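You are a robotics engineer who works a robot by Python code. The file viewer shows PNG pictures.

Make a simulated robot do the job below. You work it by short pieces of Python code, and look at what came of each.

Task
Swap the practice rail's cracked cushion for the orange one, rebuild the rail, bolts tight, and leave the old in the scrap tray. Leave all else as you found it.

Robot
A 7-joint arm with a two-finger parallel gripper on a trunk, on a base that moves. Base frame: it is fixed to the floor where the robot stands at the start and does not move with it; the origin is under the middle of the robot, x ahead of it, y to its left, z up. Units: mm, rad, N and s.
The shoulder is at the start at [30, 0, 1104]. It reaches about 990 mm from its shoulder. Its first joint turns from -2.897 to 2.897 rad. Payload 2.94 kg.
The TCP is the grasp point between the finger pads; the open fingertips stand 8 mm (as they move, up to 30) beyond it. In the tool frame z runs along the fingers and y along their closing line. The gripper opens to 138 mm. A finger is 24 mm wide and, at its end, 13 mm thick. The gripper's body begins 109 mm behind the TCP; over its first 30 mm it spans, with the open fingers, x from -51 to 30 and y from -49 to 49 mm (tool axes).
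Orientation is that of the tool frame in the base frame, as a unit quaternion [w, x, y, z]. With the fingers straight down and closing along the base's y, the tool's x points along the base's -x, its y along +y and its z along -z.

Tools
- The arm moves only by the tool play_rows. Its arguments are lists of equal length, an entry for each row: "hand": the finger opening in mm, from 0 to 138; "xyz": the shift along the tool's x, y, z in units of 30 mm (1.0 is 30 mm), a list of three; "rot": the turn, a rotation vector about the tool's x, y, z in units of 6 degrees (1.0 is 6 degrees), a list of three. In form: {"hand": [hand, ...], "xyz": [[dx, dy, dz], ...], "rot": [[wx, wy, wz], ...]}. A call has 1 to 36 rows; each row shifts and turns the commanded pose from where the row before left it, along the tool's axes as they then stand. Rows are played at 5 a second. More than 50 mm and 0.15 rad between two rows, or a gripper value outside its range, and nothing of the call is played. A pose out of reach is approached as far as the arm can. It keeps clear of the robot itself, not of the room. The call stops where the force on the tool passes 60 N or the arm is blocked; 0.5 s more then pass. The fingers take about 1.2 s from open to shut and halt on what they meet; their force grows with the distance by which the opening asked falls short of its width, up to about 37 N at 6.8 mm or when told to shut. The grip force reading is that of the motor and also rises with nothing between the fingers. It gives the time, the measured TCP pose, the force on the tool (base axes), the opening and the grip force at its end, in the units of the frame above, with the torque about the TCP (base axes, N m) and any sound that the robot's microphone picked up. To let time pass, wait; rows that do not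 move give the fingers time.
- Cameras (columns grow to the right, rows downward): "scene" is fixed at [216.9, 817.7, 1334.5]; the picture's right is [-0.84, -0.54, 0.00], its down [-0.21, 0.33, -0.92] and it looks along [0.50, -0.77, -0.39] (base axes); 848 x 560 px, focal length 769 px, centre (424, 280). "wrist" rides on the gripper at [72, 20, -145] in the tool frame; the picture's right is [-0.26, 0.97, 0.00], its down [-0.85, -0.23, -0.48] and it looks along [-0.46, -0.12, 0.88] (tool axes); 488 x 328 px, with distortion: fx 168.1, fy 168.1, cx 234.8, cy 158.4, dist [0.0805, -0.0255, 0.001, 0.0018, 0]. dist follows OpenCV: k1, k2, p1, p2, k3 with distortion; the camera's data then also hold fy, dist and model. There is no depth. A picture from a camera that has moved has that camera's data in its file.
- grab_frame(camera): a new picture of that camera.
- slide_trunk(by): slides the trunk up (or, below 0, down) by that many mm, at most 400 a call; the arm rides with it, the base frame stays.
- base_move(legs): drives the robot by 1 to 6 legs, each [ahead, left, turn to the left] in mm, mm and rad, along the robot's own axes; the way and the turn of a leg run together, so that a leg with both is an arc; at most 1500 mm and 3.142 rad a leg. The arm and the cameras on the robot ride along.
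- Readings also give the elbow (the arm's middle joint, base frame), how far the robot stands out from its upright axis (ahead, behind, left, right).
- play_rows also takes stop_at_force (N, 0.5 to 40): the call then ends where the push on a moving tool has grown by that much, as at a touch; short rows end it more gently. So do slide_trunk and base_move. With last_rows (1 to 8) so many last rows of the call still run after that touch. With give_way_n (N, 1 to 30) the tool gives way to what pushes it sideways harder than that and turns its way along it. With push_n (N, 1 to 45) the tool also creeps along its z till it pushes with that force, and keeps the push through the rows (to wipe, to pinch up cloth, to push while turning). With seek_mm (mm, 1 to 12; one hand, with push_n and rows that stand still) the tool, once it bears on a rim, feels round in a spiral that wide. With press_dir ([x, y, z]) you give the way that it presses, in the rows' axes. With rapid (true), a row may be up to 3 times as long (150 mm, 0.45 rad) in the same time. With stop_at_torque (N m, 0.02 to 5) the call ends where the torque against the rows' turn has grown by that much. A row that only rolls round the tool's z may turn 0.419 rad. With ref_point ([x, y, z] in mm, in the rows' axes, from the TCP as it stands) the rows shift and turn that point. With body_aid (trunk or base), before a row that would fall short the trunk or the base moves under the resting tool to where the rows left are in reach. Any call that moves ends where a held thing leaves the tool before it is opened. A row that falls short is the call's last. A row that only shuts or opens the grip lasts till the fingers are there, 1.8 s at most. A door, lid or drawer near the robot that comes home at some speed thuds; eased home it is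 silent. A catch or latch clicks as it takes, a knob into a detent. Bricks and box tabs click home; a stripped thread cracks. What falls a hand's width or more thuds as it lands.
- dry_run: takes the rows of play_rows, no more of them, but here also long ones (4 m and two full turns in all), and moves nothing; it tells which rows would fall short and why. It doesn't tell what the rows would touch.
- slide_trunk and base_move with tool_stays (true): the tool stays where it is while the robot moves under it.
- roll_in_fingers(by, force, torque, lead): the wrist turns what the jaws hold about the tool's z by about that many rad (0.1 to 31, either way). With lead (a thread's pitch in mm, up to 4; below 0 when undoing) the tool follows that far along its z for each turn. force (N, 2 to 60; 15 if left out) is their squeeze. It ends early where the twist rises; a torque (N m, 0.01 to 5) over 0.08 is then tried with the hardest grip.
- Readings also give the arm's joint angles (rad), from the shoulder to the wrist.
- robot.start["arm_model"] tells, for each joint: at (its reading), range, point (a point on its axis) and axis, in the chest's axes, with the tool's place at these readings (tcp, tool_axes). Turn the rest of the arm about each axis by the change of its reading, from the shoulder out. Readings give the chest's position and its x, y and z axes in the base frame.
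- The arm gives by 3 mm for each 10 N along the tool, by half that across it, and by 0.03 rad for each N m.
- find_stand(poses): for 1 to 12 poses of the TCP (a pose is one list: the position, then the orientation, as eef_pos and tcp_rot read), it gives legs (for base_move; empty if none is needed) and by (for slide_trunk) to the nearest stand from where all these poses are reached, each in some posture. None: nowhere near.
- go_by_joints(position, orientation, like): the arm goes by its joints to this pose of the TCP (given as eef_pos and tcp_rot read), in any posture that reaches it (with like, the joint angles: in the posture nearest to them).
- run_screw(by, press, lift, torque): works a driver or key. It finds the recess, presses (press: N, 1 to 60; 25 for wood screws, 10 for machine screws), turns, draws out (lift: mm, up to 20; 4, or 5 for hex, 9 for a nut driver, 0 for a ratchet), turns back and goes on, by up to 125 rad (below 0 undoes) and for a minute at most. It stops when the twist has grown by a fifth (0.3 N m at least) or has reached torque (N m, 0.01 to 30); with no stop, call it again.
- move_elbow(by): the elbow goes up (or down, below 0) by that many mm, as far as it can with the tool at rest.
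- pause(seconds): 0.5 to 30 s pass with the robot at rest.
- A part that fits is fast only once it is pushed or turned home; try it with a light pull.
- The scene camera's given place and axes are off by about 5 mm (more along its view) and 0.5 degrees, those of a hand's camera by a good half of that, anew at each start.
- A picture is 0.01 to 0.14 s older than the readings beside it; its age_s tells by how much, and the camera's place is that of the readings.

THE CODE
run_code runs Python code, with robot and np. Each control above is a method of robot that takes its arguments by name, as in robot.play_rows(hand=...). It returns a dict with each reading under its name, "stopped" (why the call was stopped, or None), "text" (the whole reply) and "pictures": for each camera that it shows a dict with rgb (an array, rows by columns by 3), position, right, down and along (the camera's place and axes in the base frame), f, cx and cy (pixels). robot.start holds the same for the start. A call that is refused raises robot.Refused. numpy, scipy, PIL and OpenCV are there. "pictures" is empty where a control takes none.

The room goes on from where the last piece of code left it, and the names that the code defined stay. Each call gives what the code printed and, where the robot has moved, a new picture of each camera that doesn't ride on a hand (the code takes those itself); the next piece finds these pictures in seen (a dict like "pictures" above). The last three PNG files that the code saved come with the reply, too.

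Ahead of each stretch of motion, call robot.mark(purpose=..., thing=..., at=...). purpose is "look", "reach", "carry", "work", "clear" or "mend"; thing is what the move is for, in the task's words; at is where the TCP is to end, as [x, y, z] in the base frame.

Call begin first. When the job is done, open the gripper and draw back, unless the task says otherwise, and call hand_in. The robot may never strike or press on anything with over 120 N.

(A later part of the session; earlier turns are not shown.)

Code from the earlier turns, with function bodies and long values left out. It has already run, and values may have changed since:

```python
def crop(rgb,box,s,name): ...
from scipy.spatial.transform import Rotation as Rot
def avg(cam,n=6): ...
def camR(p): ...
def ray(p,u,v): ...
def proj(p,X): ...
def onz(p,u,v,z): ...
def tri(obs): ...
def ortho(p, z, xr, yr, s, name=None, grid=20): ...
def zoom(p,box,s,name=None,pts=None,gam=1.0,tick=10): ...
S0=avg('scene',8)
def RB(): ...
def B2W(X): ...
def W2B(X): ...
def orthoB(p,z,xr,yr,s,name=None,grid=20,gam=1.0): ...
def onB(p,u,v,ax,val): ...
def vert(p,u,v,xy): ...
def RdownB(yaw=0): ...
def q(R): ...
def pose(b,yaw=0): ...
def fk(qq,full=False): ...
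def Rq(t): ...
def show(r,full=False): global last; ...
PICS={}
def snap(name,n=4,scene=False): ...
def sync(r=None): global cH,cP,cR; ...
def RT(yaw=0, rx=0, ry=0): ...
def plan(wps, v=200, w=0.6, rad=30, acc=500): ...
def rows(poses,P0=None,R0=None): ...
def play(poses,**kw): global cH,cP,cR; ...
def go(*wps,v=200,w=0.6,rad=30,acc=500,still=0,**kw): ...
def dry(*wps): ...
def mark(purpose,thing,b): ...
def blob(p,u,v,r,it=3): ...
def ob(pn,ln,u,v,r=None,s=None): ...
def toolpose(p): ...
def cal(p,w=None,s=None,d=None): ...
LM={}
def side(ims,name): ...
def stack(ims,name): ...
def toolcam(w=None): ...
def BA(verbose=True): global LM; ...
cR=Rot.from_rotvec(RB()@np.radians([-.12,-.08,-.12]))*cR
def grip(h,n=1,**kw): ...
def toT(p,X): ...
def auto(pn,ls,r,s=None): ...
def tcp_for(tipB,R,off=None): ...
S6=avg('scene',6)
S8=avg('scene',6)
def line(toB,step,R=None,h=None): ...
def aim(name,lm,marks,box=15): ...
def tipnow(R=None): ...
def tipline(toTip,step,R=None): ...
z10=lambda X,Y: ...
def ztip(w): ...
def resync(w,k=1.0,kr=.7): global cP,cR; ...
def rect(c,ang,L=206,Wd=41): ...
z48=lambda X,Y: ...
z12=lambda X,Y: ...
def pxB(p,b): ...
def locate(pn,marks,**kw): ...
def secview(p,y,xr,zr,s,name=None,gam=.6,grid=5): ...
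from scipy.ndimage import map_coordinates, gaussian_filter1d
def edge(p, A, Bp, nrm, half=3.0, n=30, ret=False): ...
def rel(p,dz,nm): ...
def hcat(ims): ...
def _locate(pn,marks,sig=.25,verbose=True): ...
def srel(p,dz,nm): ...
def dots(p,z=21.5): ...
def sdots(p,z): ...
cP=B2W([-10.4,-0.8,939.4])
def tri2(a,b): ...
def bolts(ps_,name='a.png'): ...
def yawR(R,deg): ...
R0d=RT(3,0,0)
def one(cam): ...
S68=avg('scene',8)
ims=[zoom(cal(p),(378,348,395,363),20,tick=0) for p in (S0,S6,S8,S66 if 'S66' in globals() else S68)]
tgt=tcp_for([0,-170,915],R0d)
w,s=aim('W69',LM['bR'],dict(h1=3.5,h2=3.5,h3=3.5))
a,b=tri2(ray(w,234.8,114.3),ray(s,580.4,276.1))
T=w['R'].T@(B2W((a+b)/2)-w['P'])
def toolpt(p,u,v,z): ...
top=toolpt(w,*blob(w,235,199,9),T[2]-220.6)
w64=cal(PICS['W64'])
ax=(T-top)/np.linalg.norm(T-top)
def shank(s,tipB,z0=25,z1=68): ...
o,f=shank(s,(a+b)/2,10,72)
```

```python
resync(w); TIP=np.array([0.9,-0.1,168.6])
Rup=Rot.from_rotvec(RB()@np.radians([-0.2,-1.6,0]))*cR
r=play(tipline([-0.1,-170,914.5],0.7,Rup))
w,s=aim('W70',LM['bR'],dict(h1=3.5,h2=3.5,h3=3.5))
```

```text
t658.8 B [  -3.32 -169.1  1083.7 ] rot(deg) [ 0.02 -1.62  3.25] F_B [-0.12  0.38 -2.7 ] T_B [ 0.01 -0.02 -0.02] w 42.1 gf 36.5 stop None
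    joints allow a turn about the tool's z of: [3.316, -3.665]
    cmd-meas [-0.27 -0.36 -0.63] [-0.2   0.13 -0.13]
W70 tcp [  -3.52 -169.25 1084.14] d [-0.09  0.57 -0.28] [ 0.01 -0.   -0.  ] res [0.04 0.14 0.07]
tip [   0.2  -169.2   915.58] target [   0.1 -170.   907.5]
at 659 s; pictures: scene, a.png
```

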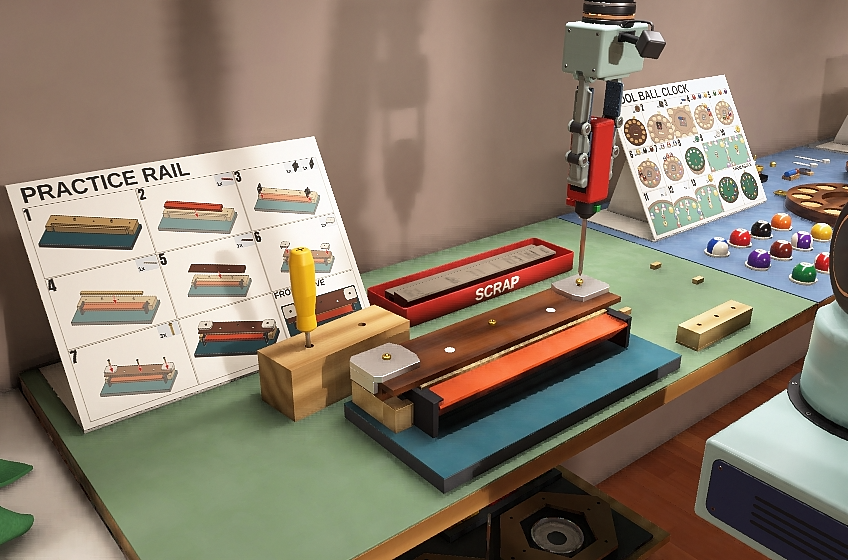

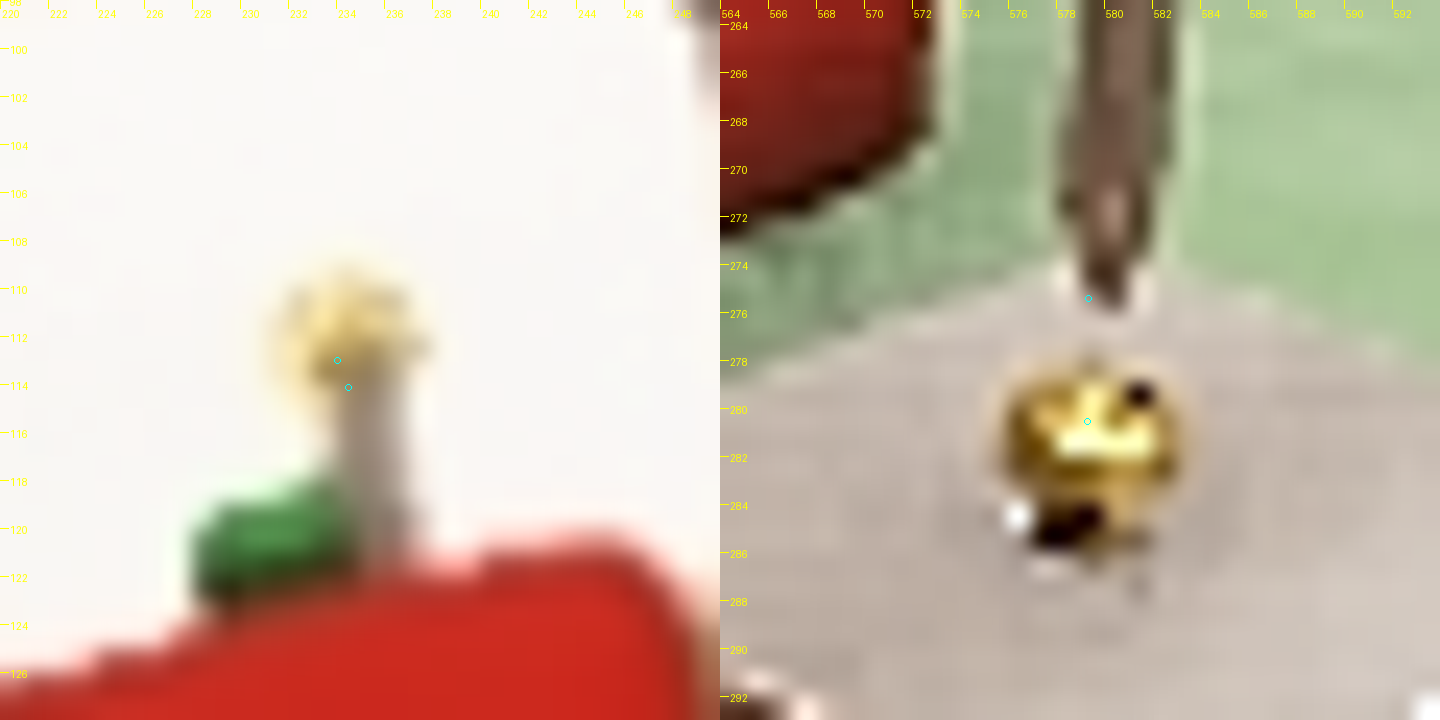

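```python
mark('work','right bolt',W2B(cP)-[0,0,14])
r=robot.run_screw(by=60,press=26,lift=4); show(r); sync(r); RR=r
w,s=aim('W71',LM['bR'],dict(h1=3.5,h2=3.5,h3=3.5))
bolts([cal(S0),s],'b.png'); print(blob(w,235,199,9))
```

```text
t689.2 B [  -3.23 -170.65 1070.1 ] rot(deg) [-0.74 -2.67  3.23] F_B [-0.5   0.26 -3.3 ] T_B [ 0.   -0.01 -0.02] w 42.1 gf 36.8 stop it turns freely and follows no thread
    turned: 0.0
    stopped: it turns freely and follows no thread
W71 tcp [  -3.28 -169.88 1069.63] d [-0.18  0.16 -0.06] [0. 0. 0.] res [0.15 0.15 0.09]
tip [   3.58 -172.07  901.19] target [   0.1 -170.   907.5]
(np.float64(235.11), np.float64(200.77))
at 689 s; pictures: scene, a.png, b.png
```

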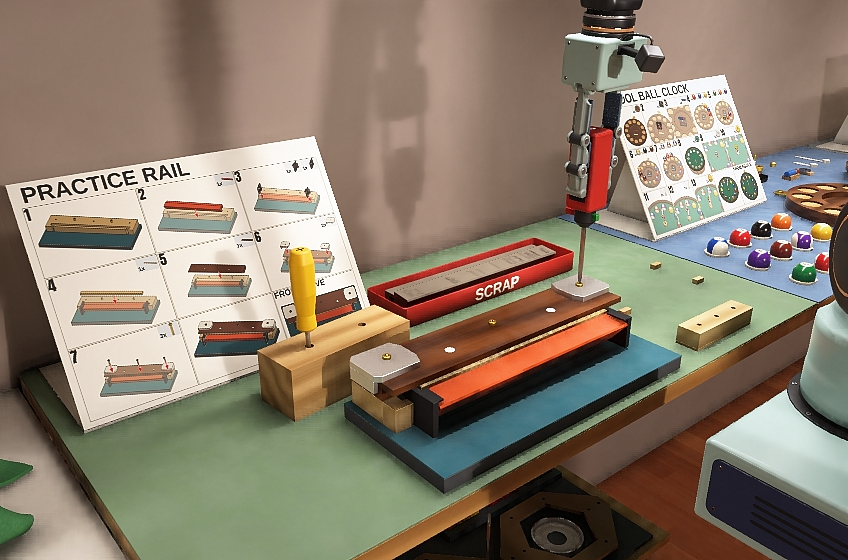

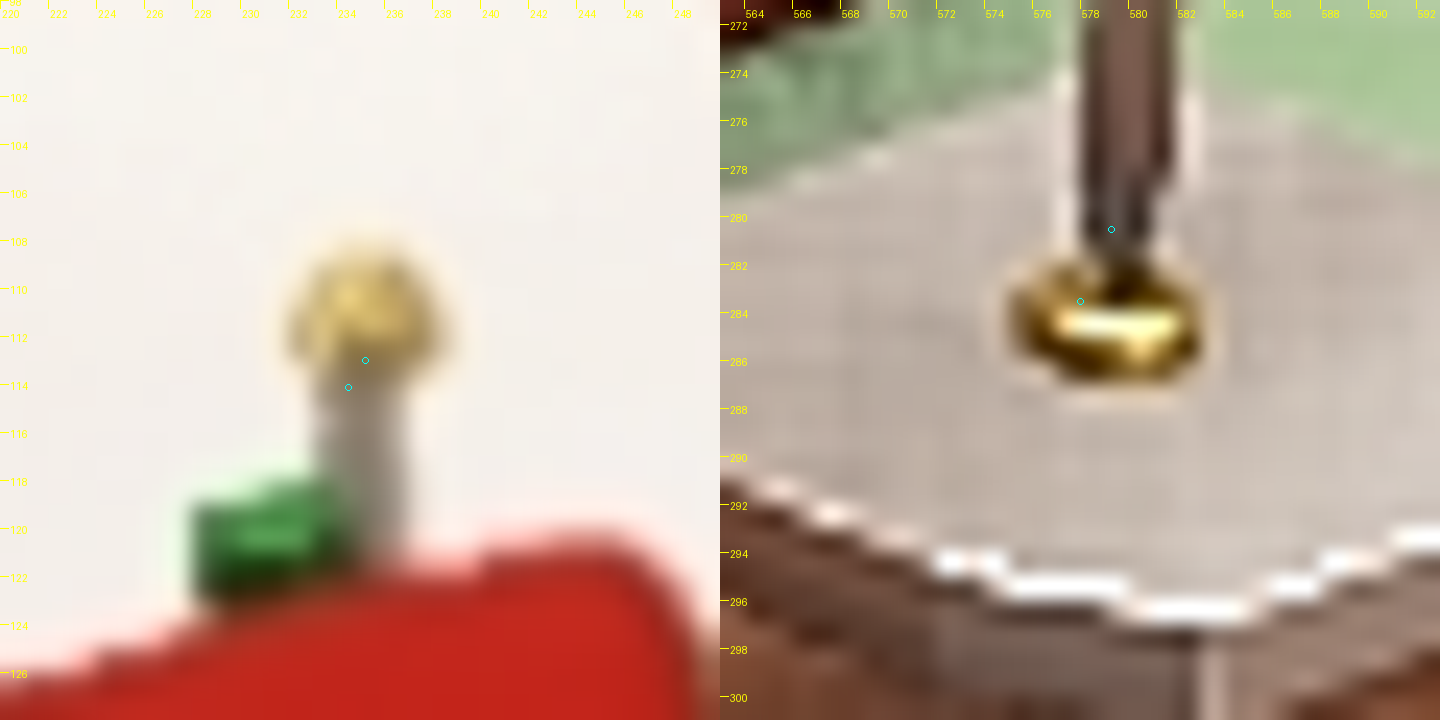

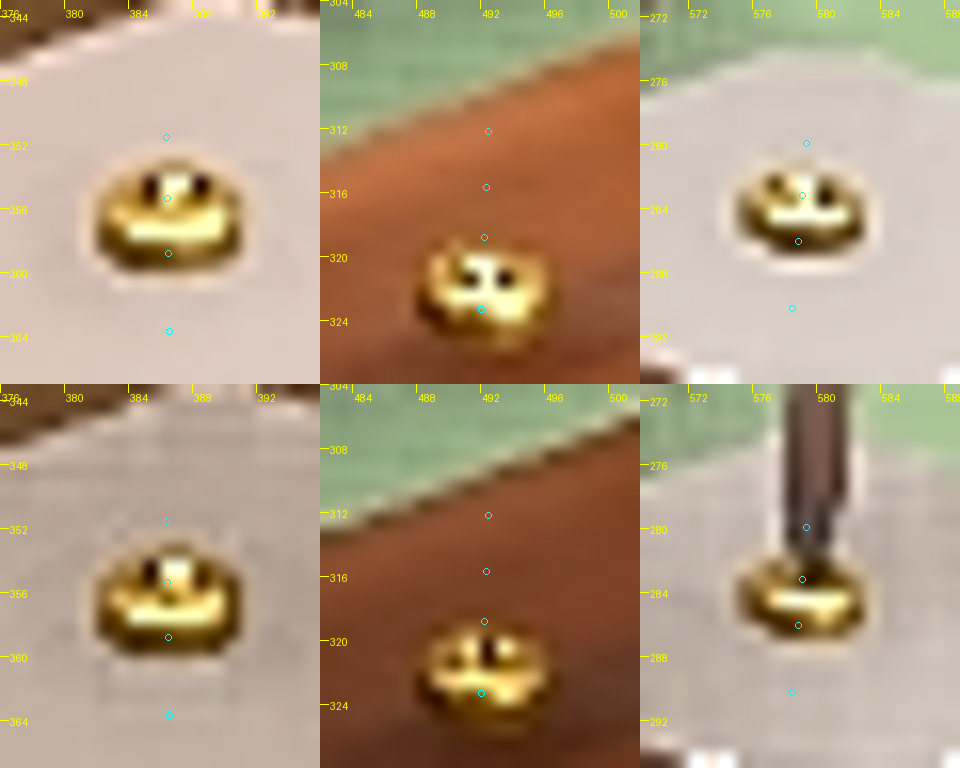

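```python
resync(w)
TIP=w['R'].T@(B2W([-0.6,-169.6,903.0])-w['P']); print(TIP)
mark('work','right bolt',W2B(cP)-[0,0,3])
n=22
r=robot.play_rows(hand=[0]*(n+5),xyz=[[0,0,0]]*(n+5),rot=[[0,0,0]]*5+[[0,0,0.7]]*n,push_n=5,stop_at_torque=0.3,ref_point=[float(a) for a in TIP]); show(r); sync(r)
S72=avg('scene',4); s=cal(S72); bolts([cal(S0),s],'b.png')
```

```text
[  4.85   2.58 166.57]
t695.1 B [  -9.25 -171.86 1068.2 ] rot(deg) [  1.69  -2.56 -89.28] F_B [ 0.72 -0.92  0.8 ] T_B [-0.23 -0.21  0.01] w 42.1 gf 36.1 stop None
    joints allow a turn about the tool's z of: [1.745, -5.236]
at 695 s; pictures: scene, b.png
```

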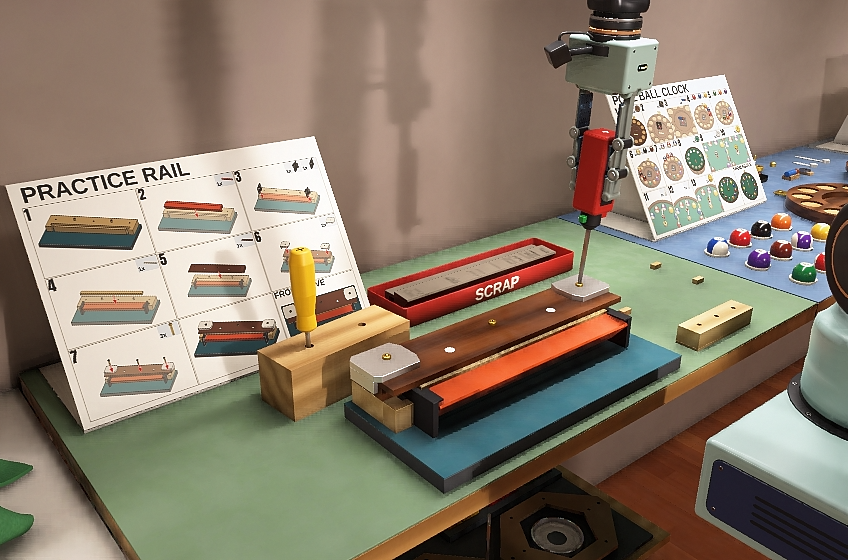

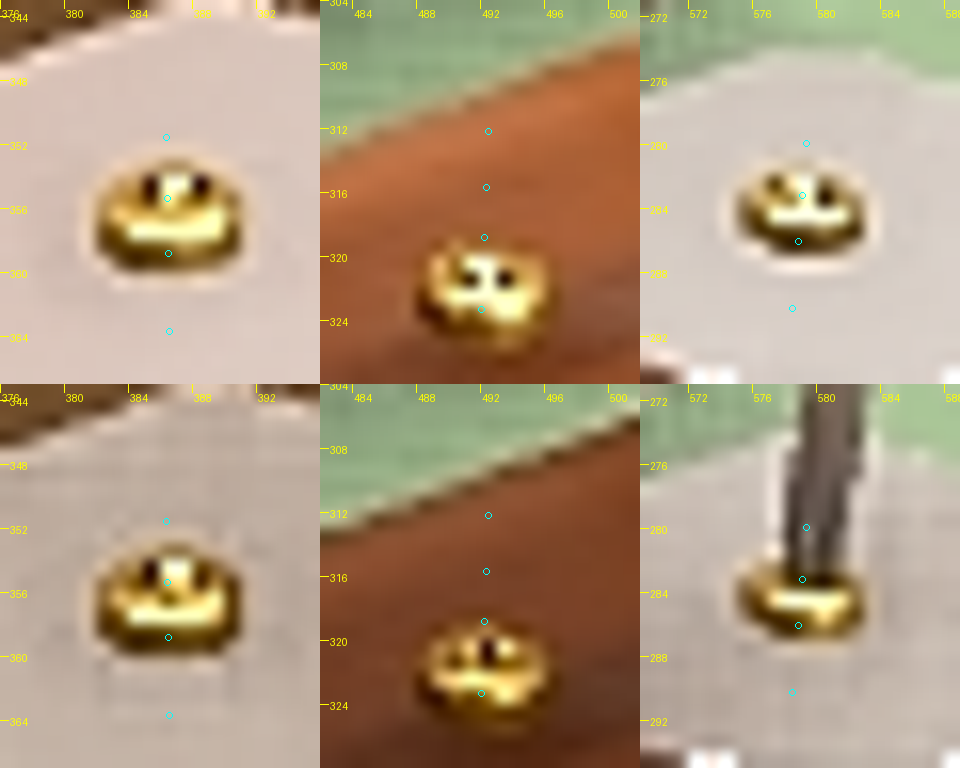

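```python
W=snap('W72',6); w=cal(W)
uvt=blob(w,235,201,9); print(uvt)
tipW=B2W([-0.6,-169.8,902.8]); T=w['R'].T@(tipW-w['P']); print('TIP',T, proj(w,tipW))
top=toolpt(w,*uvt,T[2]-220.6); ax=(T-top)/np.linalg.norm(T-top); print('top',top,'axis tool',np.degrees(ax[:2]),'axis B',np.degrees((w['R']@ax)@RB())[:2])
side([zoom(w,(220,98,250,128),20,tick=2,pts=[tipW]),zoom(w,(180,100,300,230),4.6)],'a.png')
print(last['joint angles'])
```

```text
(np.float64(235.23), np.float64(201.06))
TIP [  4.15   1.06 164.8 ] [[234.67 112.73]]
top [ -4.57  -0.66 -55.8 ] axis tool [2.26 0.45] axis B [3.17 1.62]
[0.581, 0.187, 0.367, 1.82, -0.073, 1.1, 1.358]
at 695 s; pictures: a.png
```

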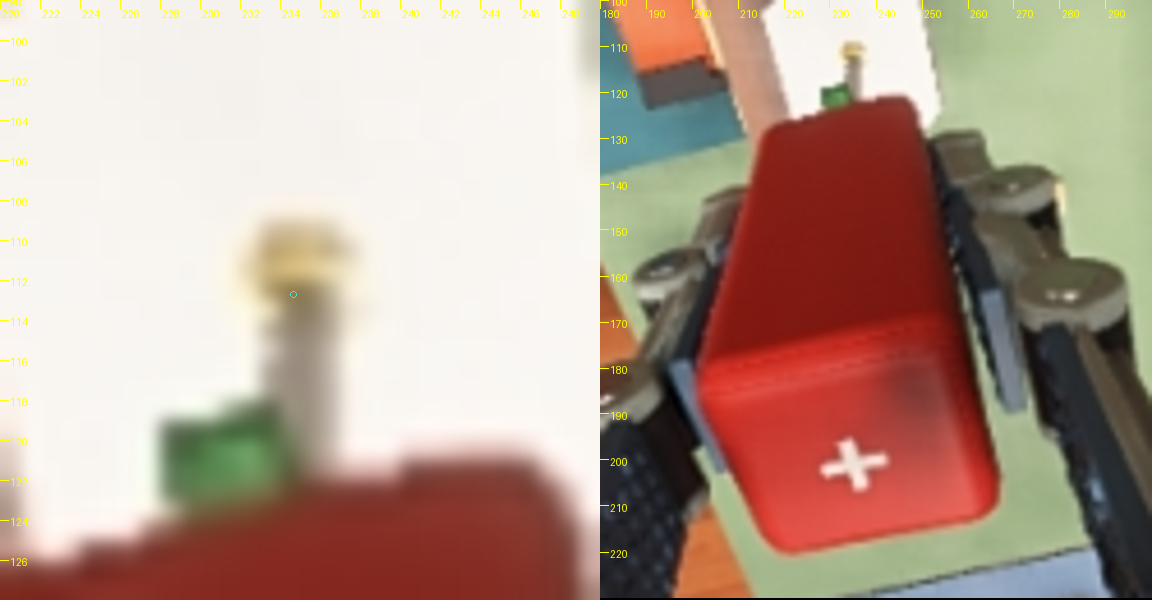

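```python
TIP=np.array([4.6,0.8,166.3]); AX=np.array([np.radians(2.4),np.radians(0.35),1]); AX/=np.linalg.norm(AX)
def upright(yaw,ax):
    R=RT(yaw,0,0); a=R.apply(ax); d=np.array([0,0,-1.]); v=np.cross(a,d); return Rot.from_rotvec(v/np.linalg.norm(v)*np.arcsin(np.linalg.norm(v)))*R
Rs=upright(5,AX)
tgt=tcp_for([109.9,128.4,896],Rs); print(tgt)
mark('carry','electric driver to its stand',tgt-[0,0,71])
up=W2B(cP)+[0,0,24]
r=go((up,cR,0),(tcp_for([104,115,925],Rs),Rs,0),(tgt,Rs,0),v=200,w=0.68,rad=18)
w,s=aim('W73',LM['hole'],dict(dL=7.5,dR=7.5))
bolts([cal(S0),s],'b.png')
```

```text
[ 107.53  128.41 1062.35]
t699.0 B [ 104.2   128.84 1059.4 ] rot(deg) [-0.19 -2.47  4.85] F_B [ 0.76 -0.39 -4.1 ] T_B [-0.01 -0.01 -0.02] w 42.1 gf 36.3 stop None
    joints allow a turn about the tool's z of: [2.793, -3.84]
    cmd-meas [ 3.33 -0.43  2.95] [-0.06  0.05  0.15]
W73 tcp [ 104.94  128.4  1060.16] d [-0.52 -0.5   1.17] [-0.01  0.01 -0.01] res [0.13 0.22]
tip [107.22 128.64 893.81] target [109.8  128.58 888.  ]
at 699 s; pictures: scene, a.png, b.png
```

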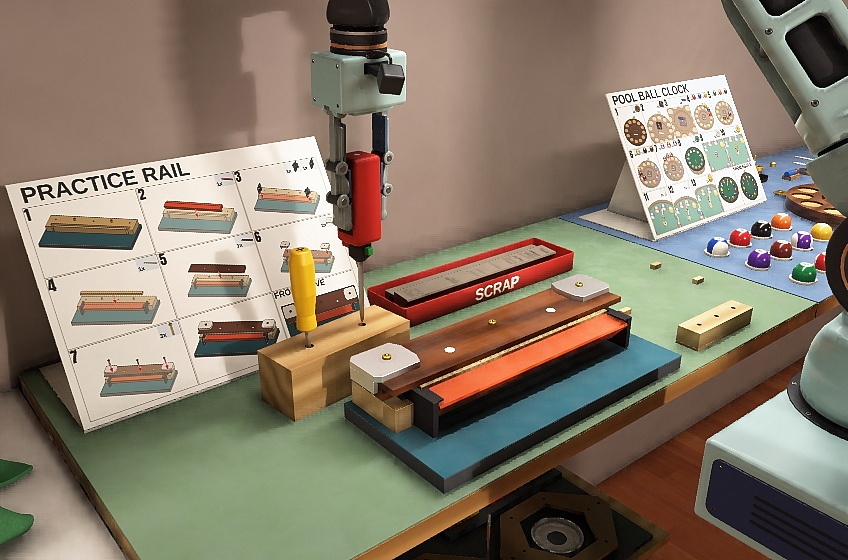

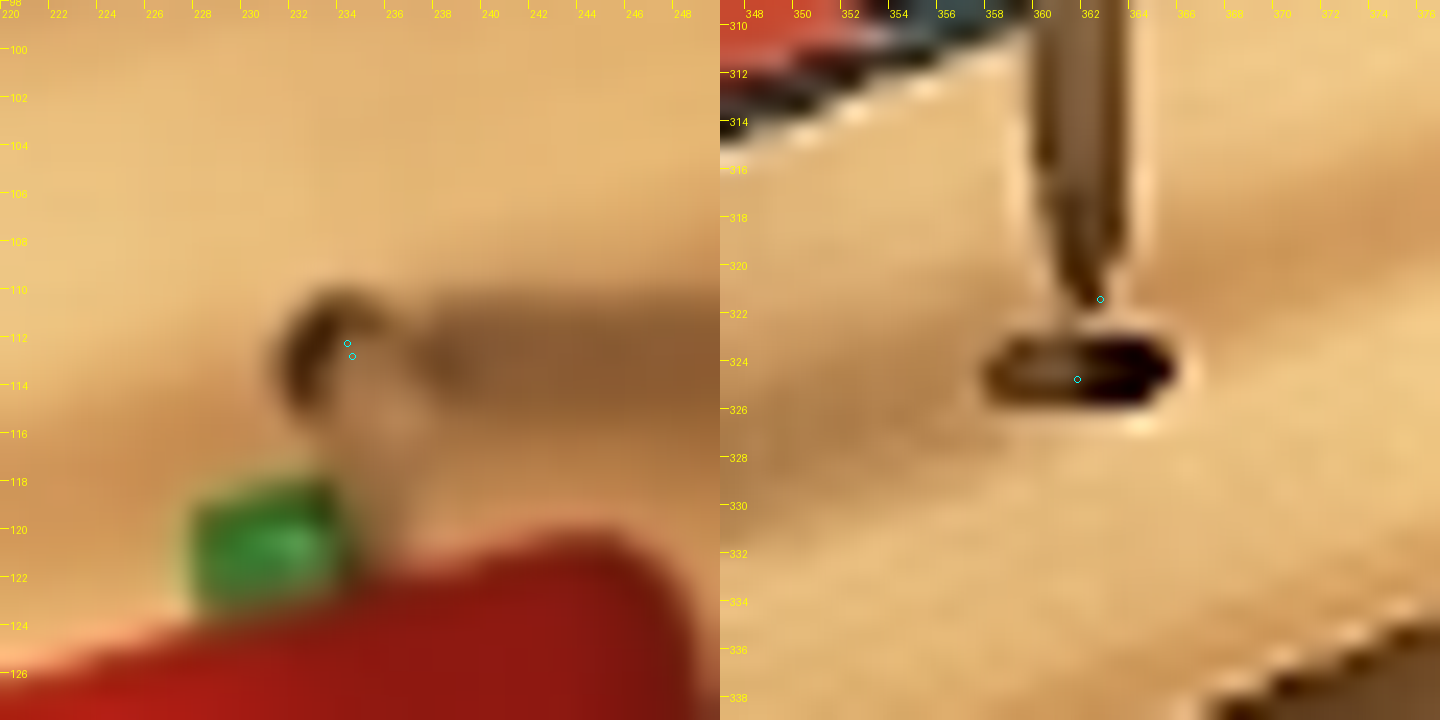

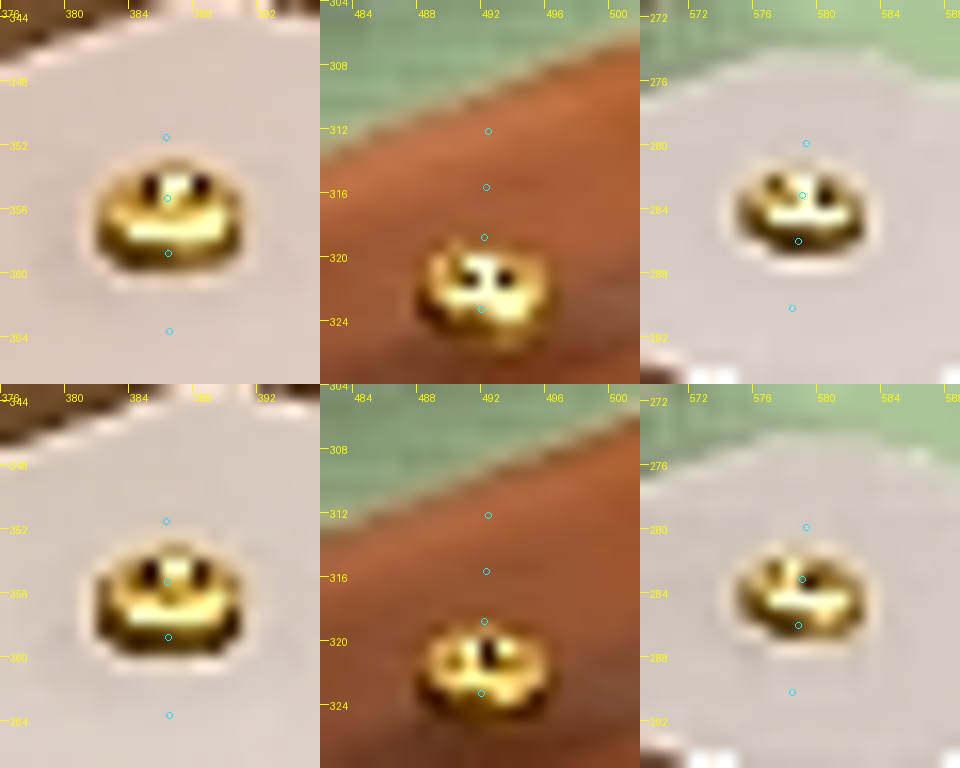

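```python
resync(w); t0=tipnow(); print(t0)
ps=[(B2W(np.array([t0[0]+1.9*min(1,(k+1)/2),t0[1]-0.4*min(1,(k+1)/2),z]))-cR.apply(TIP),cR,0) for k,z in enumerate([891,887]+list(np.arange(882,829,-5.))+[828,826,824,822.5])]
r=play(ps,stop_at_force=4)
W=snap('W74',6); w=cal(W); S74=avg('scene',6); s=cal(S74)
side([zoom(w,(200,70,380,230),4),zoom(s,(280,190,400,360),3.8),zoom(cal(S0),(280,190,400,360),3.8)],'a.png')
```

```text
[107.25 128.56 893.81]
t703.2 B [108.26 127.   992.2 ] rot(deg) [-0.19 -2.47  4.85] F_B [ 0.95 -0.01 -2.3 ] T_B [-0.   -0.02 -0.04] w 42.1 gf 36.0 stop stopped in row 17: the force on the tool changed by as much as was asked; the commanded pose now lies on the row's line, as far along as the tool got
    joints allow a turn about the tool's z of: [3.316, -3.84]
    stopped in row 17: the force on the tool changed by as much as was asked; the commanded pose now lies on the row's line, as far along as the tool got
at 703 s; pictures: scene, a.png
```

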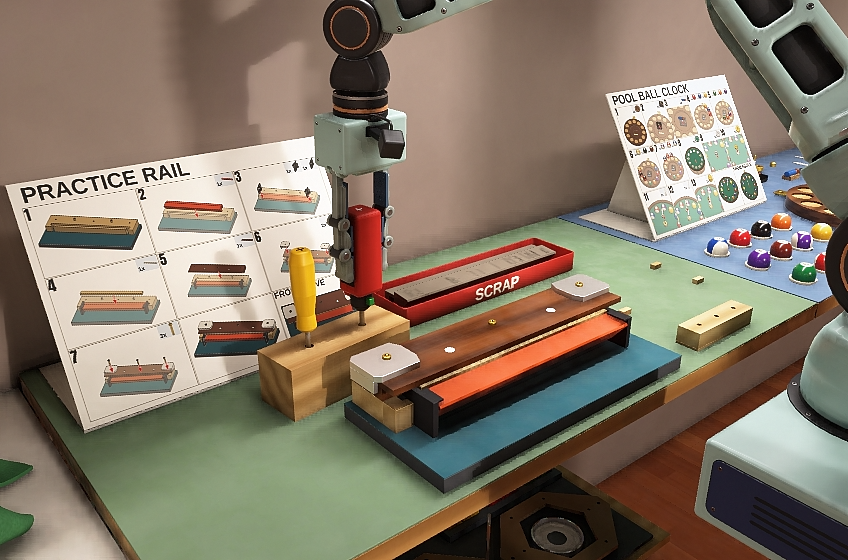

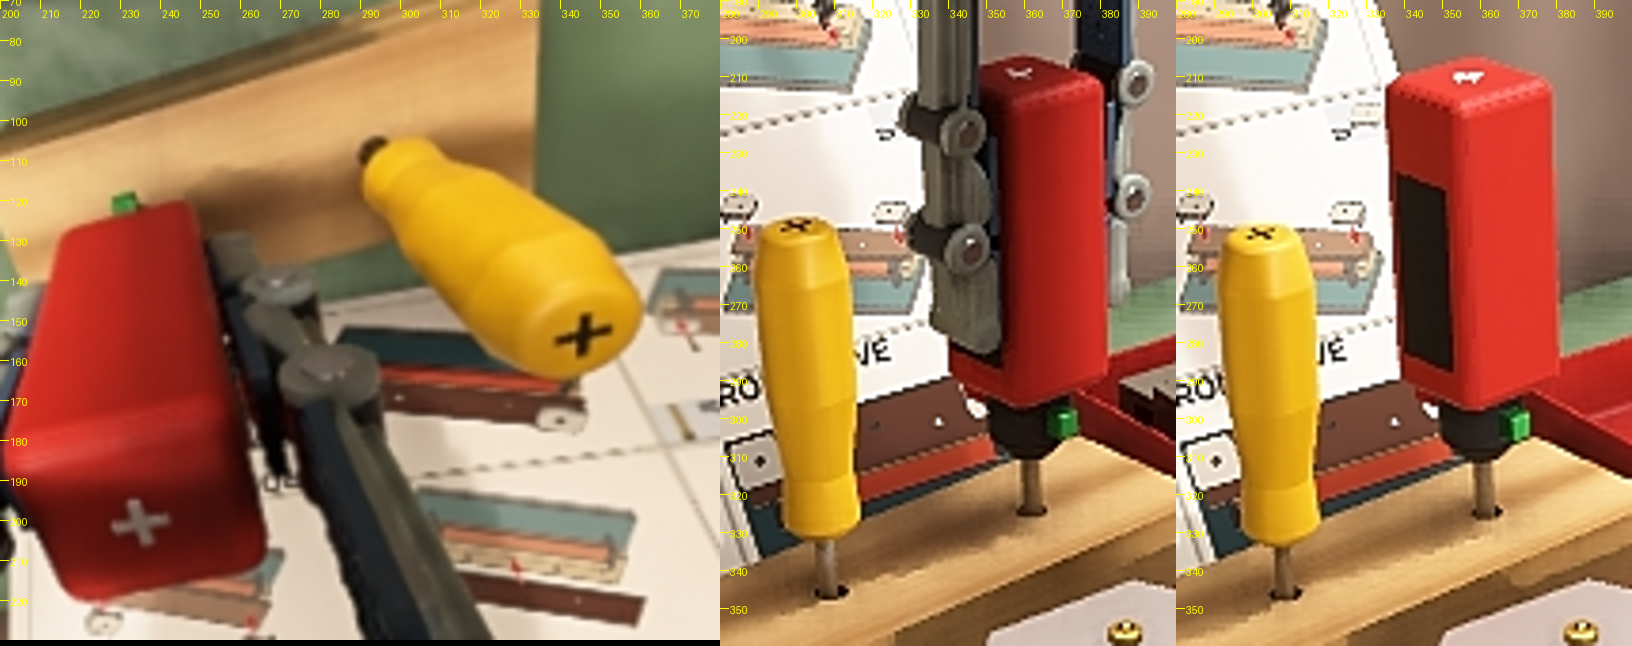

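```python
w=locate('W74',dict(dL=8)) 
uvw=blob(w,345.7,153.5,9); uvs=blob(s,300,248.8,5); print(uvw,uvs)
a,b=tri2(ray(w,*uvw),ray(s,*uvs)); print('top',a,b); YT=(a+b)/2
w60=cal(PICS['W60']); uv60=blob(w60,300.8,117.2,6); print(tri2(ray(w60,*uv60),ray(s,*uvs)), tri2(ray(w60,*uv60),ray(w,*uvw)))
print('hole',tri2(ray(w,293.2,107.9),ray(s,309.4,345.8)))
side([zoom(w,(280,95,320,135),16,tick=5),zoom(s,(292,322,324,354),20,tick=4),zoom(w60,(265,85,315,135),13,tick=5)],'a.png')
# handle profile from the scene picture
img=s['rgb'].astype(float); yel=np.clip((np.minimum(img[...,0],img[...,1]*1.3)-img[...,2]*1.8)/60,0,1)
for v in range(252,334,6):
    row=yel[v,280:325]; us=np.arange(280,325)+.5; P=onB(s,(row*us).sum()/row.sum(),v+.5,1,216.5); d=(B2W(P)-s['position'])@s['along']
    print(v,np.round(P,1),round(row.sum()*d/s['f'],1))
```

```text
W74 tcp [107.49 127.38 991.24] d [-0.26  0.59 -0.05] [ 0. -0. -0.] res [0.05]
(np.float64(345.98), np.float64(154.04)) (np.float64(300.06), np.float64(248.32))
top [ 106.24  214.45 1015.45] [ 106.29  214.49 1015.51]
(array([ 106.47,  214.37, 1015.42]), array([ 106.48,  214.38, 1015.43])) (array([ 106.55,  214.45, 1015.19]), array([ 106.41,  214.61, 1015.2 ]))
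hole (array([101.83, 212.66, 888.33]), array([101.85, 212.68, 888.34]))
252 [ 101.6  216.5 1012.2] 26.0
258 [ 100.4  216.5 1005. ] 29.3
264 [101.6 216.5 997.1] 29.5
270 [100.6 216.5 989.8] 29.5
276 [101.2 216.5 982. ] 29.4
282 [ 99.7 216.5 974.8] 29.6
288 [100.3 216.5 966.8] 29.3
294 [102.1 216.5 958.4] 29.9
300 [ 97.7 216.5 952.1] 27.4
306 [ 99.2 216.5 943.7] 26.5
312 [ 97.6 216.5 936.4] 24.5
318 [ 97.5 216.5 928.4] 27.3
324 [ 98.6 216.5 920. ] 25.1
330 [ 93.3 216.5 913.9] 22.8
at 703 s; pictures: a.png
```

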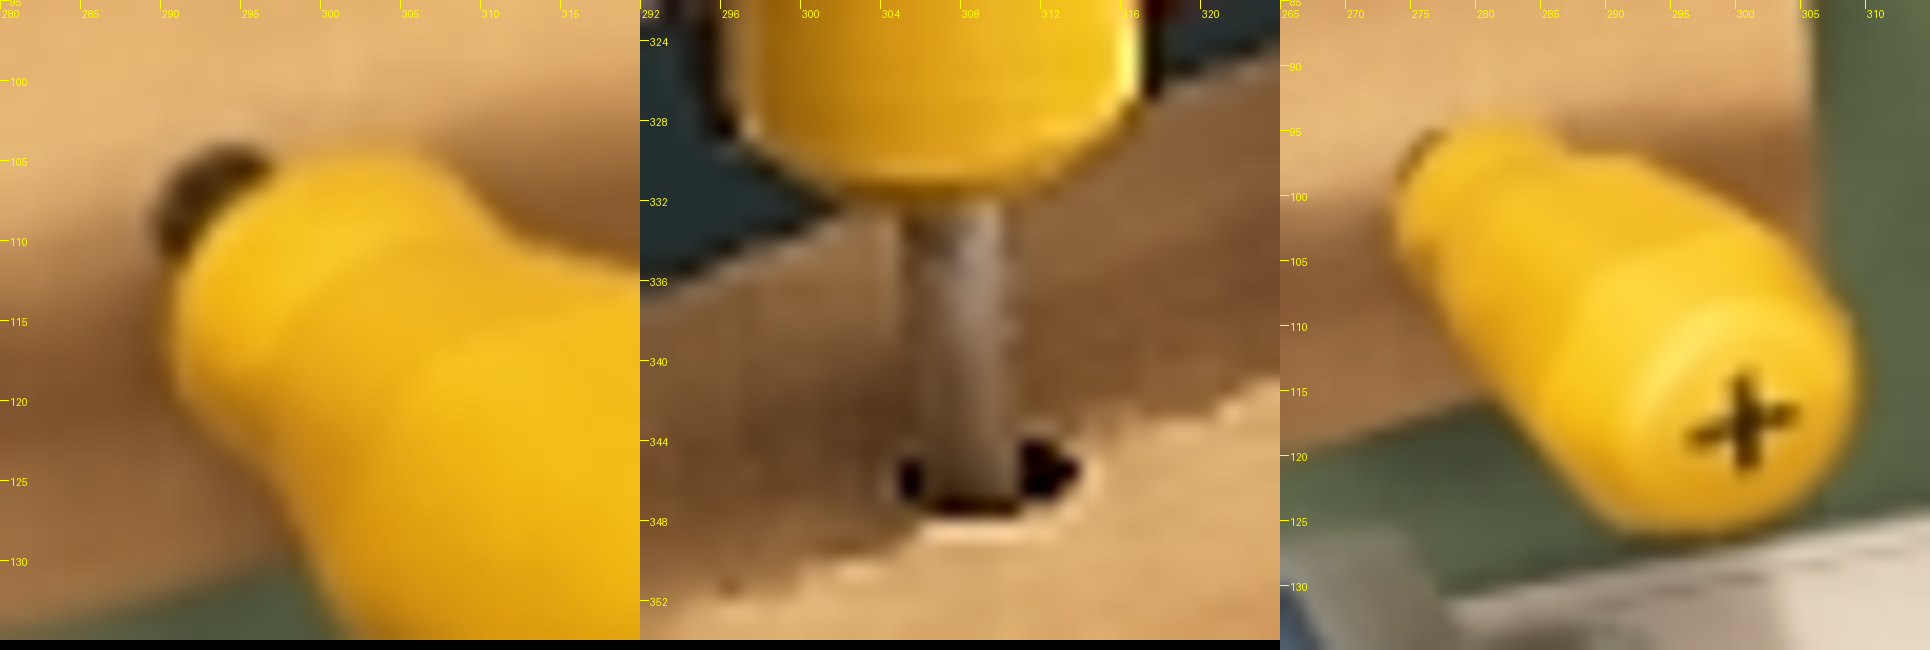

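```python
resync(w); p0=W2B(cP); print(p0)
mark('clear','electric driver',[p0[0],p0[1],1090])
r=grip(62,1)
Ry=RT(5,-0.3,1.5); print(np.degrees((Ry*RT(5,0,0).inv()).as_rotvec()@RB()))
mark('reach','hand driver',[105.7,214.2,988])
r=go(([p0[0]+1,p0[1]+0.5,1098],cR,62),([107.8,214.6,1098],Ry,52),([107.2,214.5,1052],Ry,52),v=160,rad=16)
W=snap('W75',6); w=locate('W75',dict(dL=7)); S75=avg('scene',6); s=cal(S75)
u,v=proj(w,B2W(YT))[0]; uvw=blob(w,u,v,9); uvs=blob(s,300,248.5,5); print(u,v,uvw,uvs,tri2(ray(w,*uvw),ray(s,*uvs)))
side([zoom(w,(130,60,330,230),4,pts=[B2W(YT)]),zoom(s,(250,150,400,360),3.4)],'a.png')
```

```text
[107.49 127.38 991.24]
t703.7 B [108.36 127.03 992.4 ] rot(deg) [-0.19 -2.47  4.85] F_B [-0.32 -0.31 -0.7 ] T_B [ 0.01 -0.02 -0.02] w 62.2 gf 0.2 stop None
    mean force: [-0.06, 0.28, -0.57]
    joints allow a turn about the tool's z of: [3.316, -3.84]
    cmd-meas [-0.87  0.35 -1.16] [-0.04  0.07  0.07]
[-0.3  1.5 -0. ]
t706.3 B [ 106.08  213.54 1050.2 ] rot(deg) [-0.2   1.24  4.98] F_B [ 0.57 -0.13  0.  ] T_B [-0.03  0.02 -0.01] w 51.5 gf 0.0 stop None
    joints allow a turn about the tool's z of: [2.618, -3.84]
    cmd-meas [1.12 0.96 1.8 ] [-0.05  0.27  0.02]
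W75 tcp [ 105.81  213.74 1049.7 ] d [-0.54 -0.    0.08] [ 0.  0. -0.] res [0.05]
235.53708039492867 144.063234468184 (np.float64(235.15), np.float64(147.75)) (np.float64(300.21), np.float64(248.57)) (array([ 111.54,  213.09, 1013.51]), array([ 110.71,  211.81, 1013.27]))
at 706 s; pictures: scene, a.png
```

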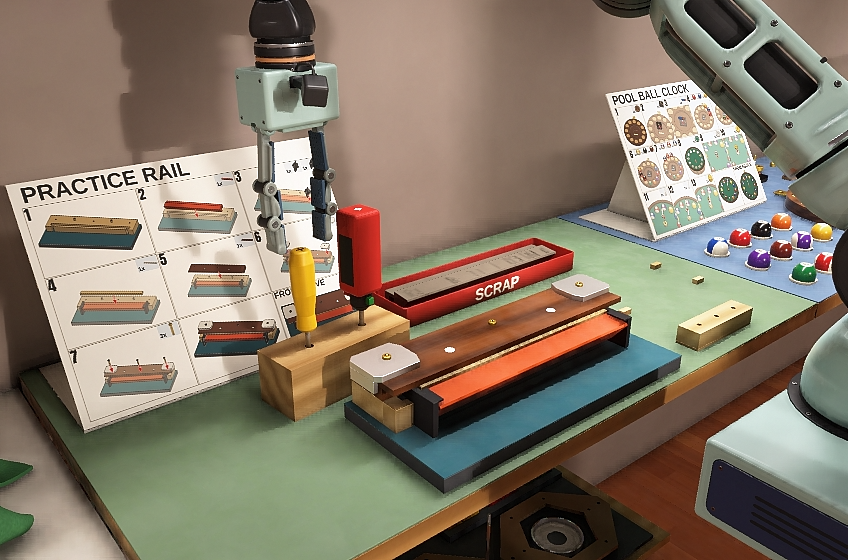

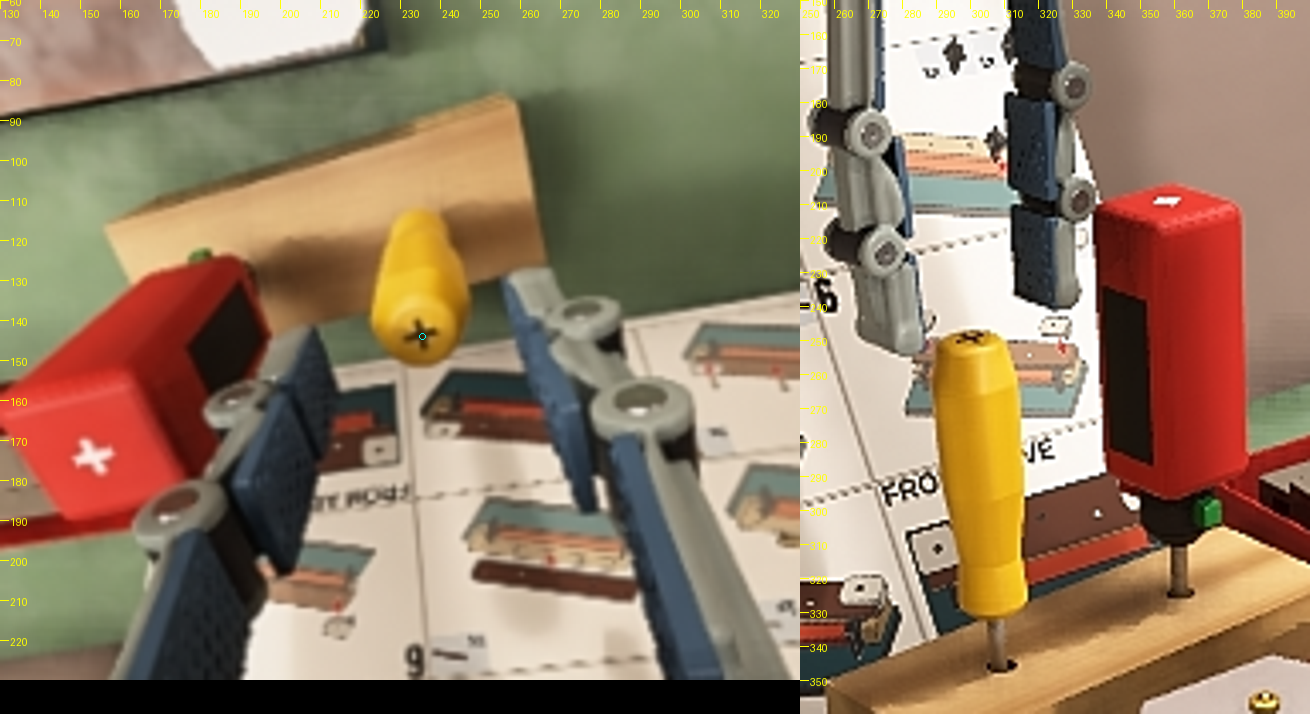

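```python
print(blob(w,235.3,143.6,4.5), onB(w,*blob(w,235.3,143.6,4.5),2,1015.3))
resync(w)
r=go(([105.4,214.0,988],Ry,46),v=120)
r=grip(0,1)
W=snap('W76',6); w=locate('W76',dict(dL=7.5)); S76=avg('scene',6); s=cal(S76)
side([zoom(w,(180,90,300,220),5),zoom(s,(260,190,380,360),4)],'a.png')
YG_P=W2B(w['P']); YG_R=Rot.from_matrix(w['R'])
```

```text
(np.float64(235.25), np.float64(143.51)) [ 105.61  214.25 1015.3 ]
t707.6 B [105.31 214.97 990.8 ] rot(deg) [-0.15  1.72  4.98] F_B [ 0.22  0.28 -0.2 ] T_B [0.02 0.02 0.02] w 46.8 gf 0.1 stop None
    joints allow a turn about the tool's z of: [2.618, -3.84]
    cmd-meas [ 0.09 -0.97 -2.8 ] [-0.07 -0.21  0.02]
t708.3 B [105.5  215.35 990.8 ] rot(deg) [-0.15  1.72  4.98] F_B [-0.25 -0.19  0.5 ] T_B [-0.02  0.02  0.01] w 30.5 gf 37.0 stop None
    mean force: [-0.19, -0.2, 0.04]
    joints allow a turn about the tool's z of: [2.618, -3.84]
    cmd-meas [-0.1  -1.35 -2.8 ] [-0.07 -0.21  0.02]
W76 tcp [106.13 215.26 990.04] d [-0.03  0.06 -0.03] [ 0. -0. -0.] res [0.01]
at 708 s; pictures: scene, a.png
```

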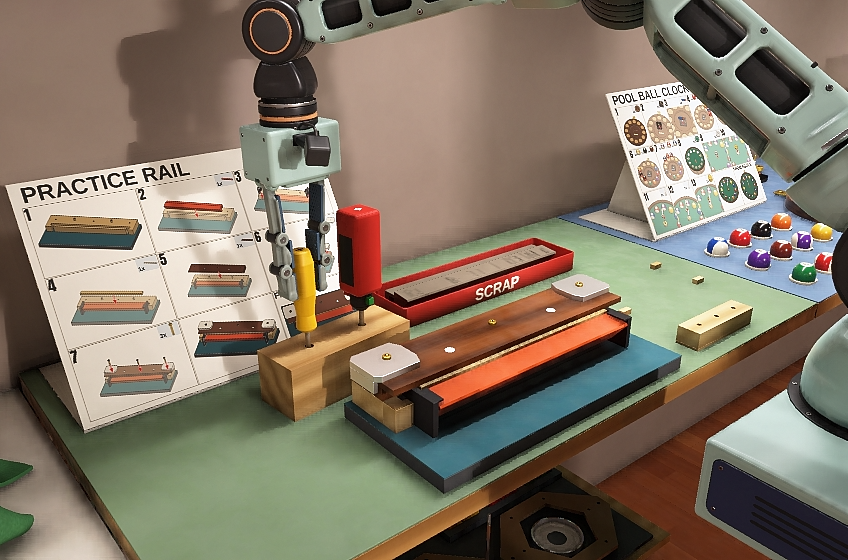

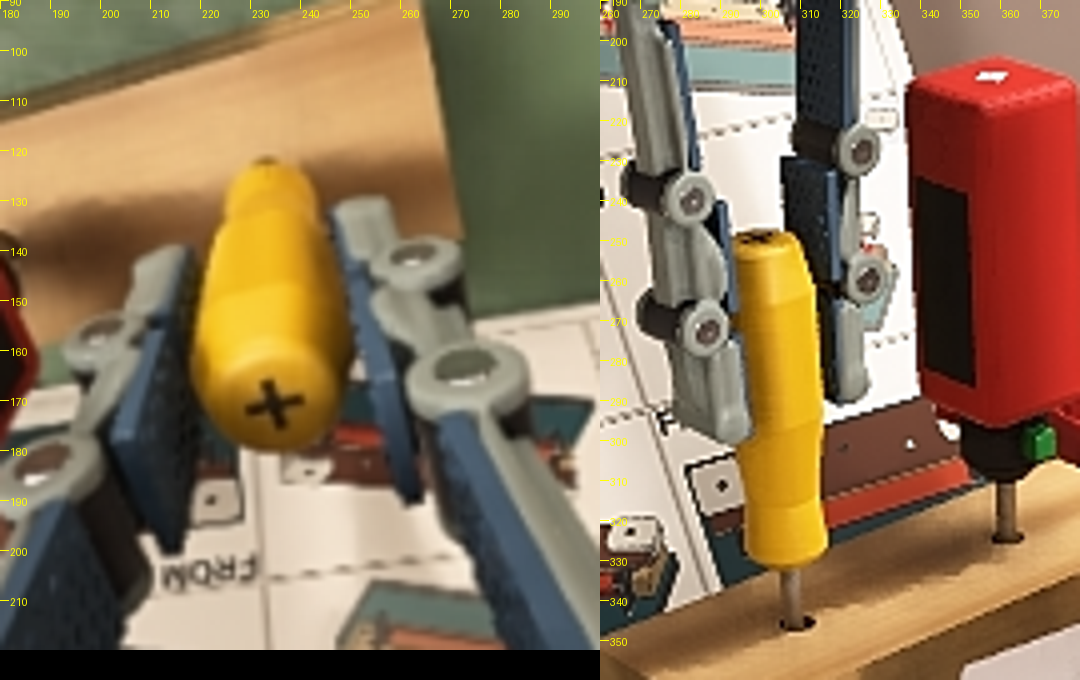

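```python
print('top in tool',toolpt(w,*blob(w,234.7,170.5,7.5),-25.3))
resync(w); TIP=np.array([0,0,165.3])
Rv=RT(5,0,0)
tgt=tcp_for([0.1,170,913],Rv)
mark('carry','hand driver to the left bolt',tgt)
up=W2B(cP+cR.apply([0,0,-108]))
r=go((up,cR,0),(tgt+[6,2,20],Rv,0),(tgt,Rv,0),v=170,rad=16)
LM['bL']=B2W([0.1,170,902.8])
w,s=aim('W77',LM['bL'],dict(dL=6,dR=5))
```

```text
top in tool [  2.37   0.63 -25.3 ]
t710.5 B [   0.94  168.86 1077.  ] rot(deg) [-0.07  0.45  5.09] F_B [ 0.09 -0.29 -1.3 ] T_B [-0.03 -0.02 -0.02] w 30.5 gf 37.2 stop None
    joints allow a turn about the tool's z of: [2.618, -4.189]
    cmd-meas [-0.84  1.14  1.3 ] [ 0.09 -0.45 -0.09]
W77 tcp [   0.91  168.62 1077.82] d [-0.   -0.28  0.3 ] [-0.01  0.   -0.01] res [0.11 0.11]
tip [ -0.21 168.21 912.52] target [  0.1 170.  902.8]
at 711 s; pictures: scene, a.png
```

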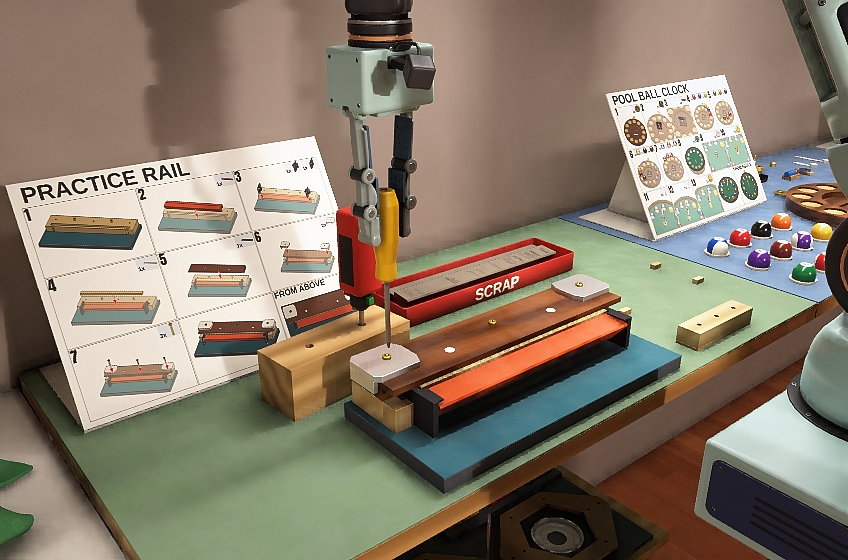

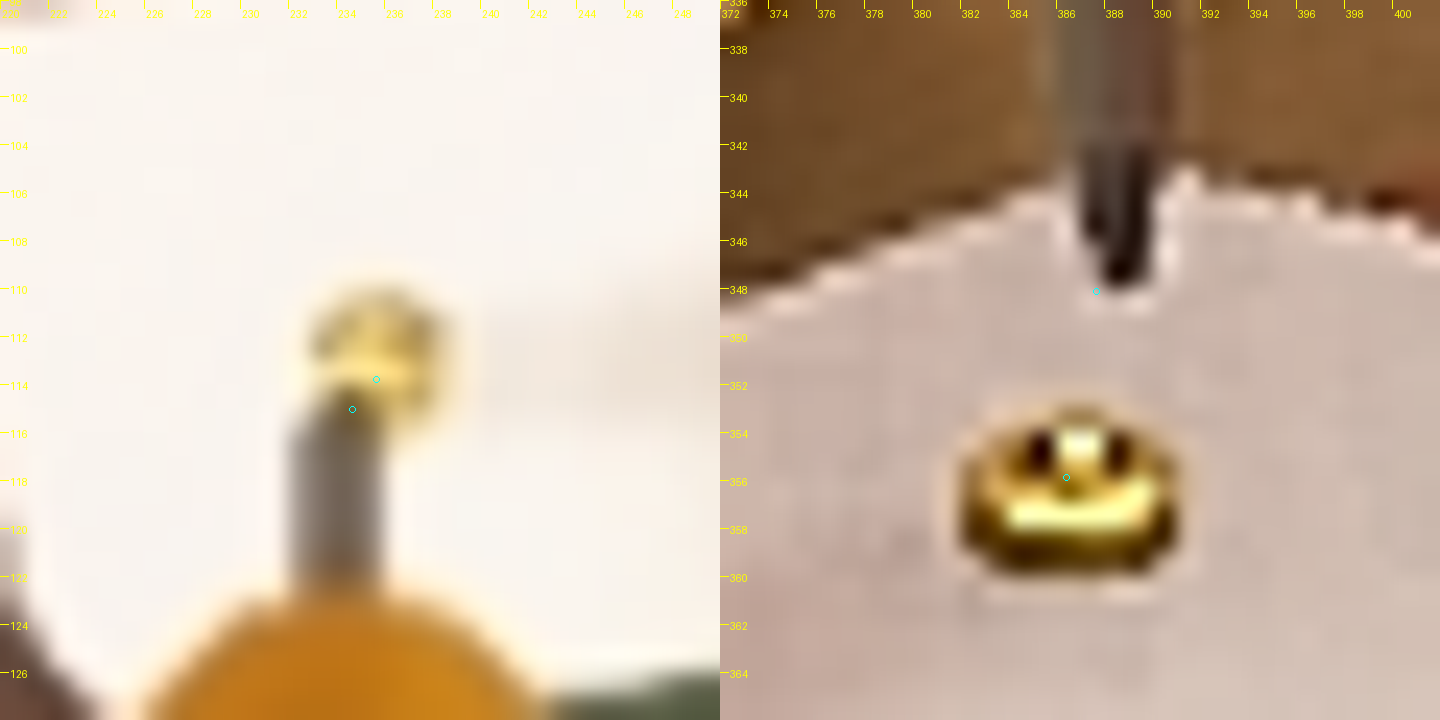

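```python
a,b=tri2(ray(w,234.2,114.8),ray(s,388.6,348.0)); print(a,b); TIP=w['R'].T@(B2W((a+b)/2)-w['P']); print('TIP',TIP)
resync(w)
r=play(tipline([0.1,170,909.5],2.0,Rv))
w,s=aim('W78',LM['bL'],dict(dL=6,dR=5))
```

```text
[ -0.88 167.41 912.7 ] [ -0.89 167.39 912.7 ]
TIP [  0.74  -0.75 165.12]
t711.5 B [   0.45  171.02 1075.2 ] rot(deg) [ 0.24 -0.08  5.09] F_B [ 0.99  0.85 -1.8 ] T_B [ 0.01 -0.01  0.  ] w 30.5 gf 36.6 stop None
    joints allow a turn about the tool's z of: [2.618, -4.189]
    cmd-meas [ 0.33 -0.2  -0.58] [-0.25  0.07 -0.09]
W78 tcp [  -0.09  171.35 1075.11] d [-0.61 -0.23 -0.06] [ 0.  0. -0.] res [0.06 0.05]
tip [ -0.57 171.22 909.98] target [  0.1 170.  902.8]
at 711 s; pictures: scene, a.png
```

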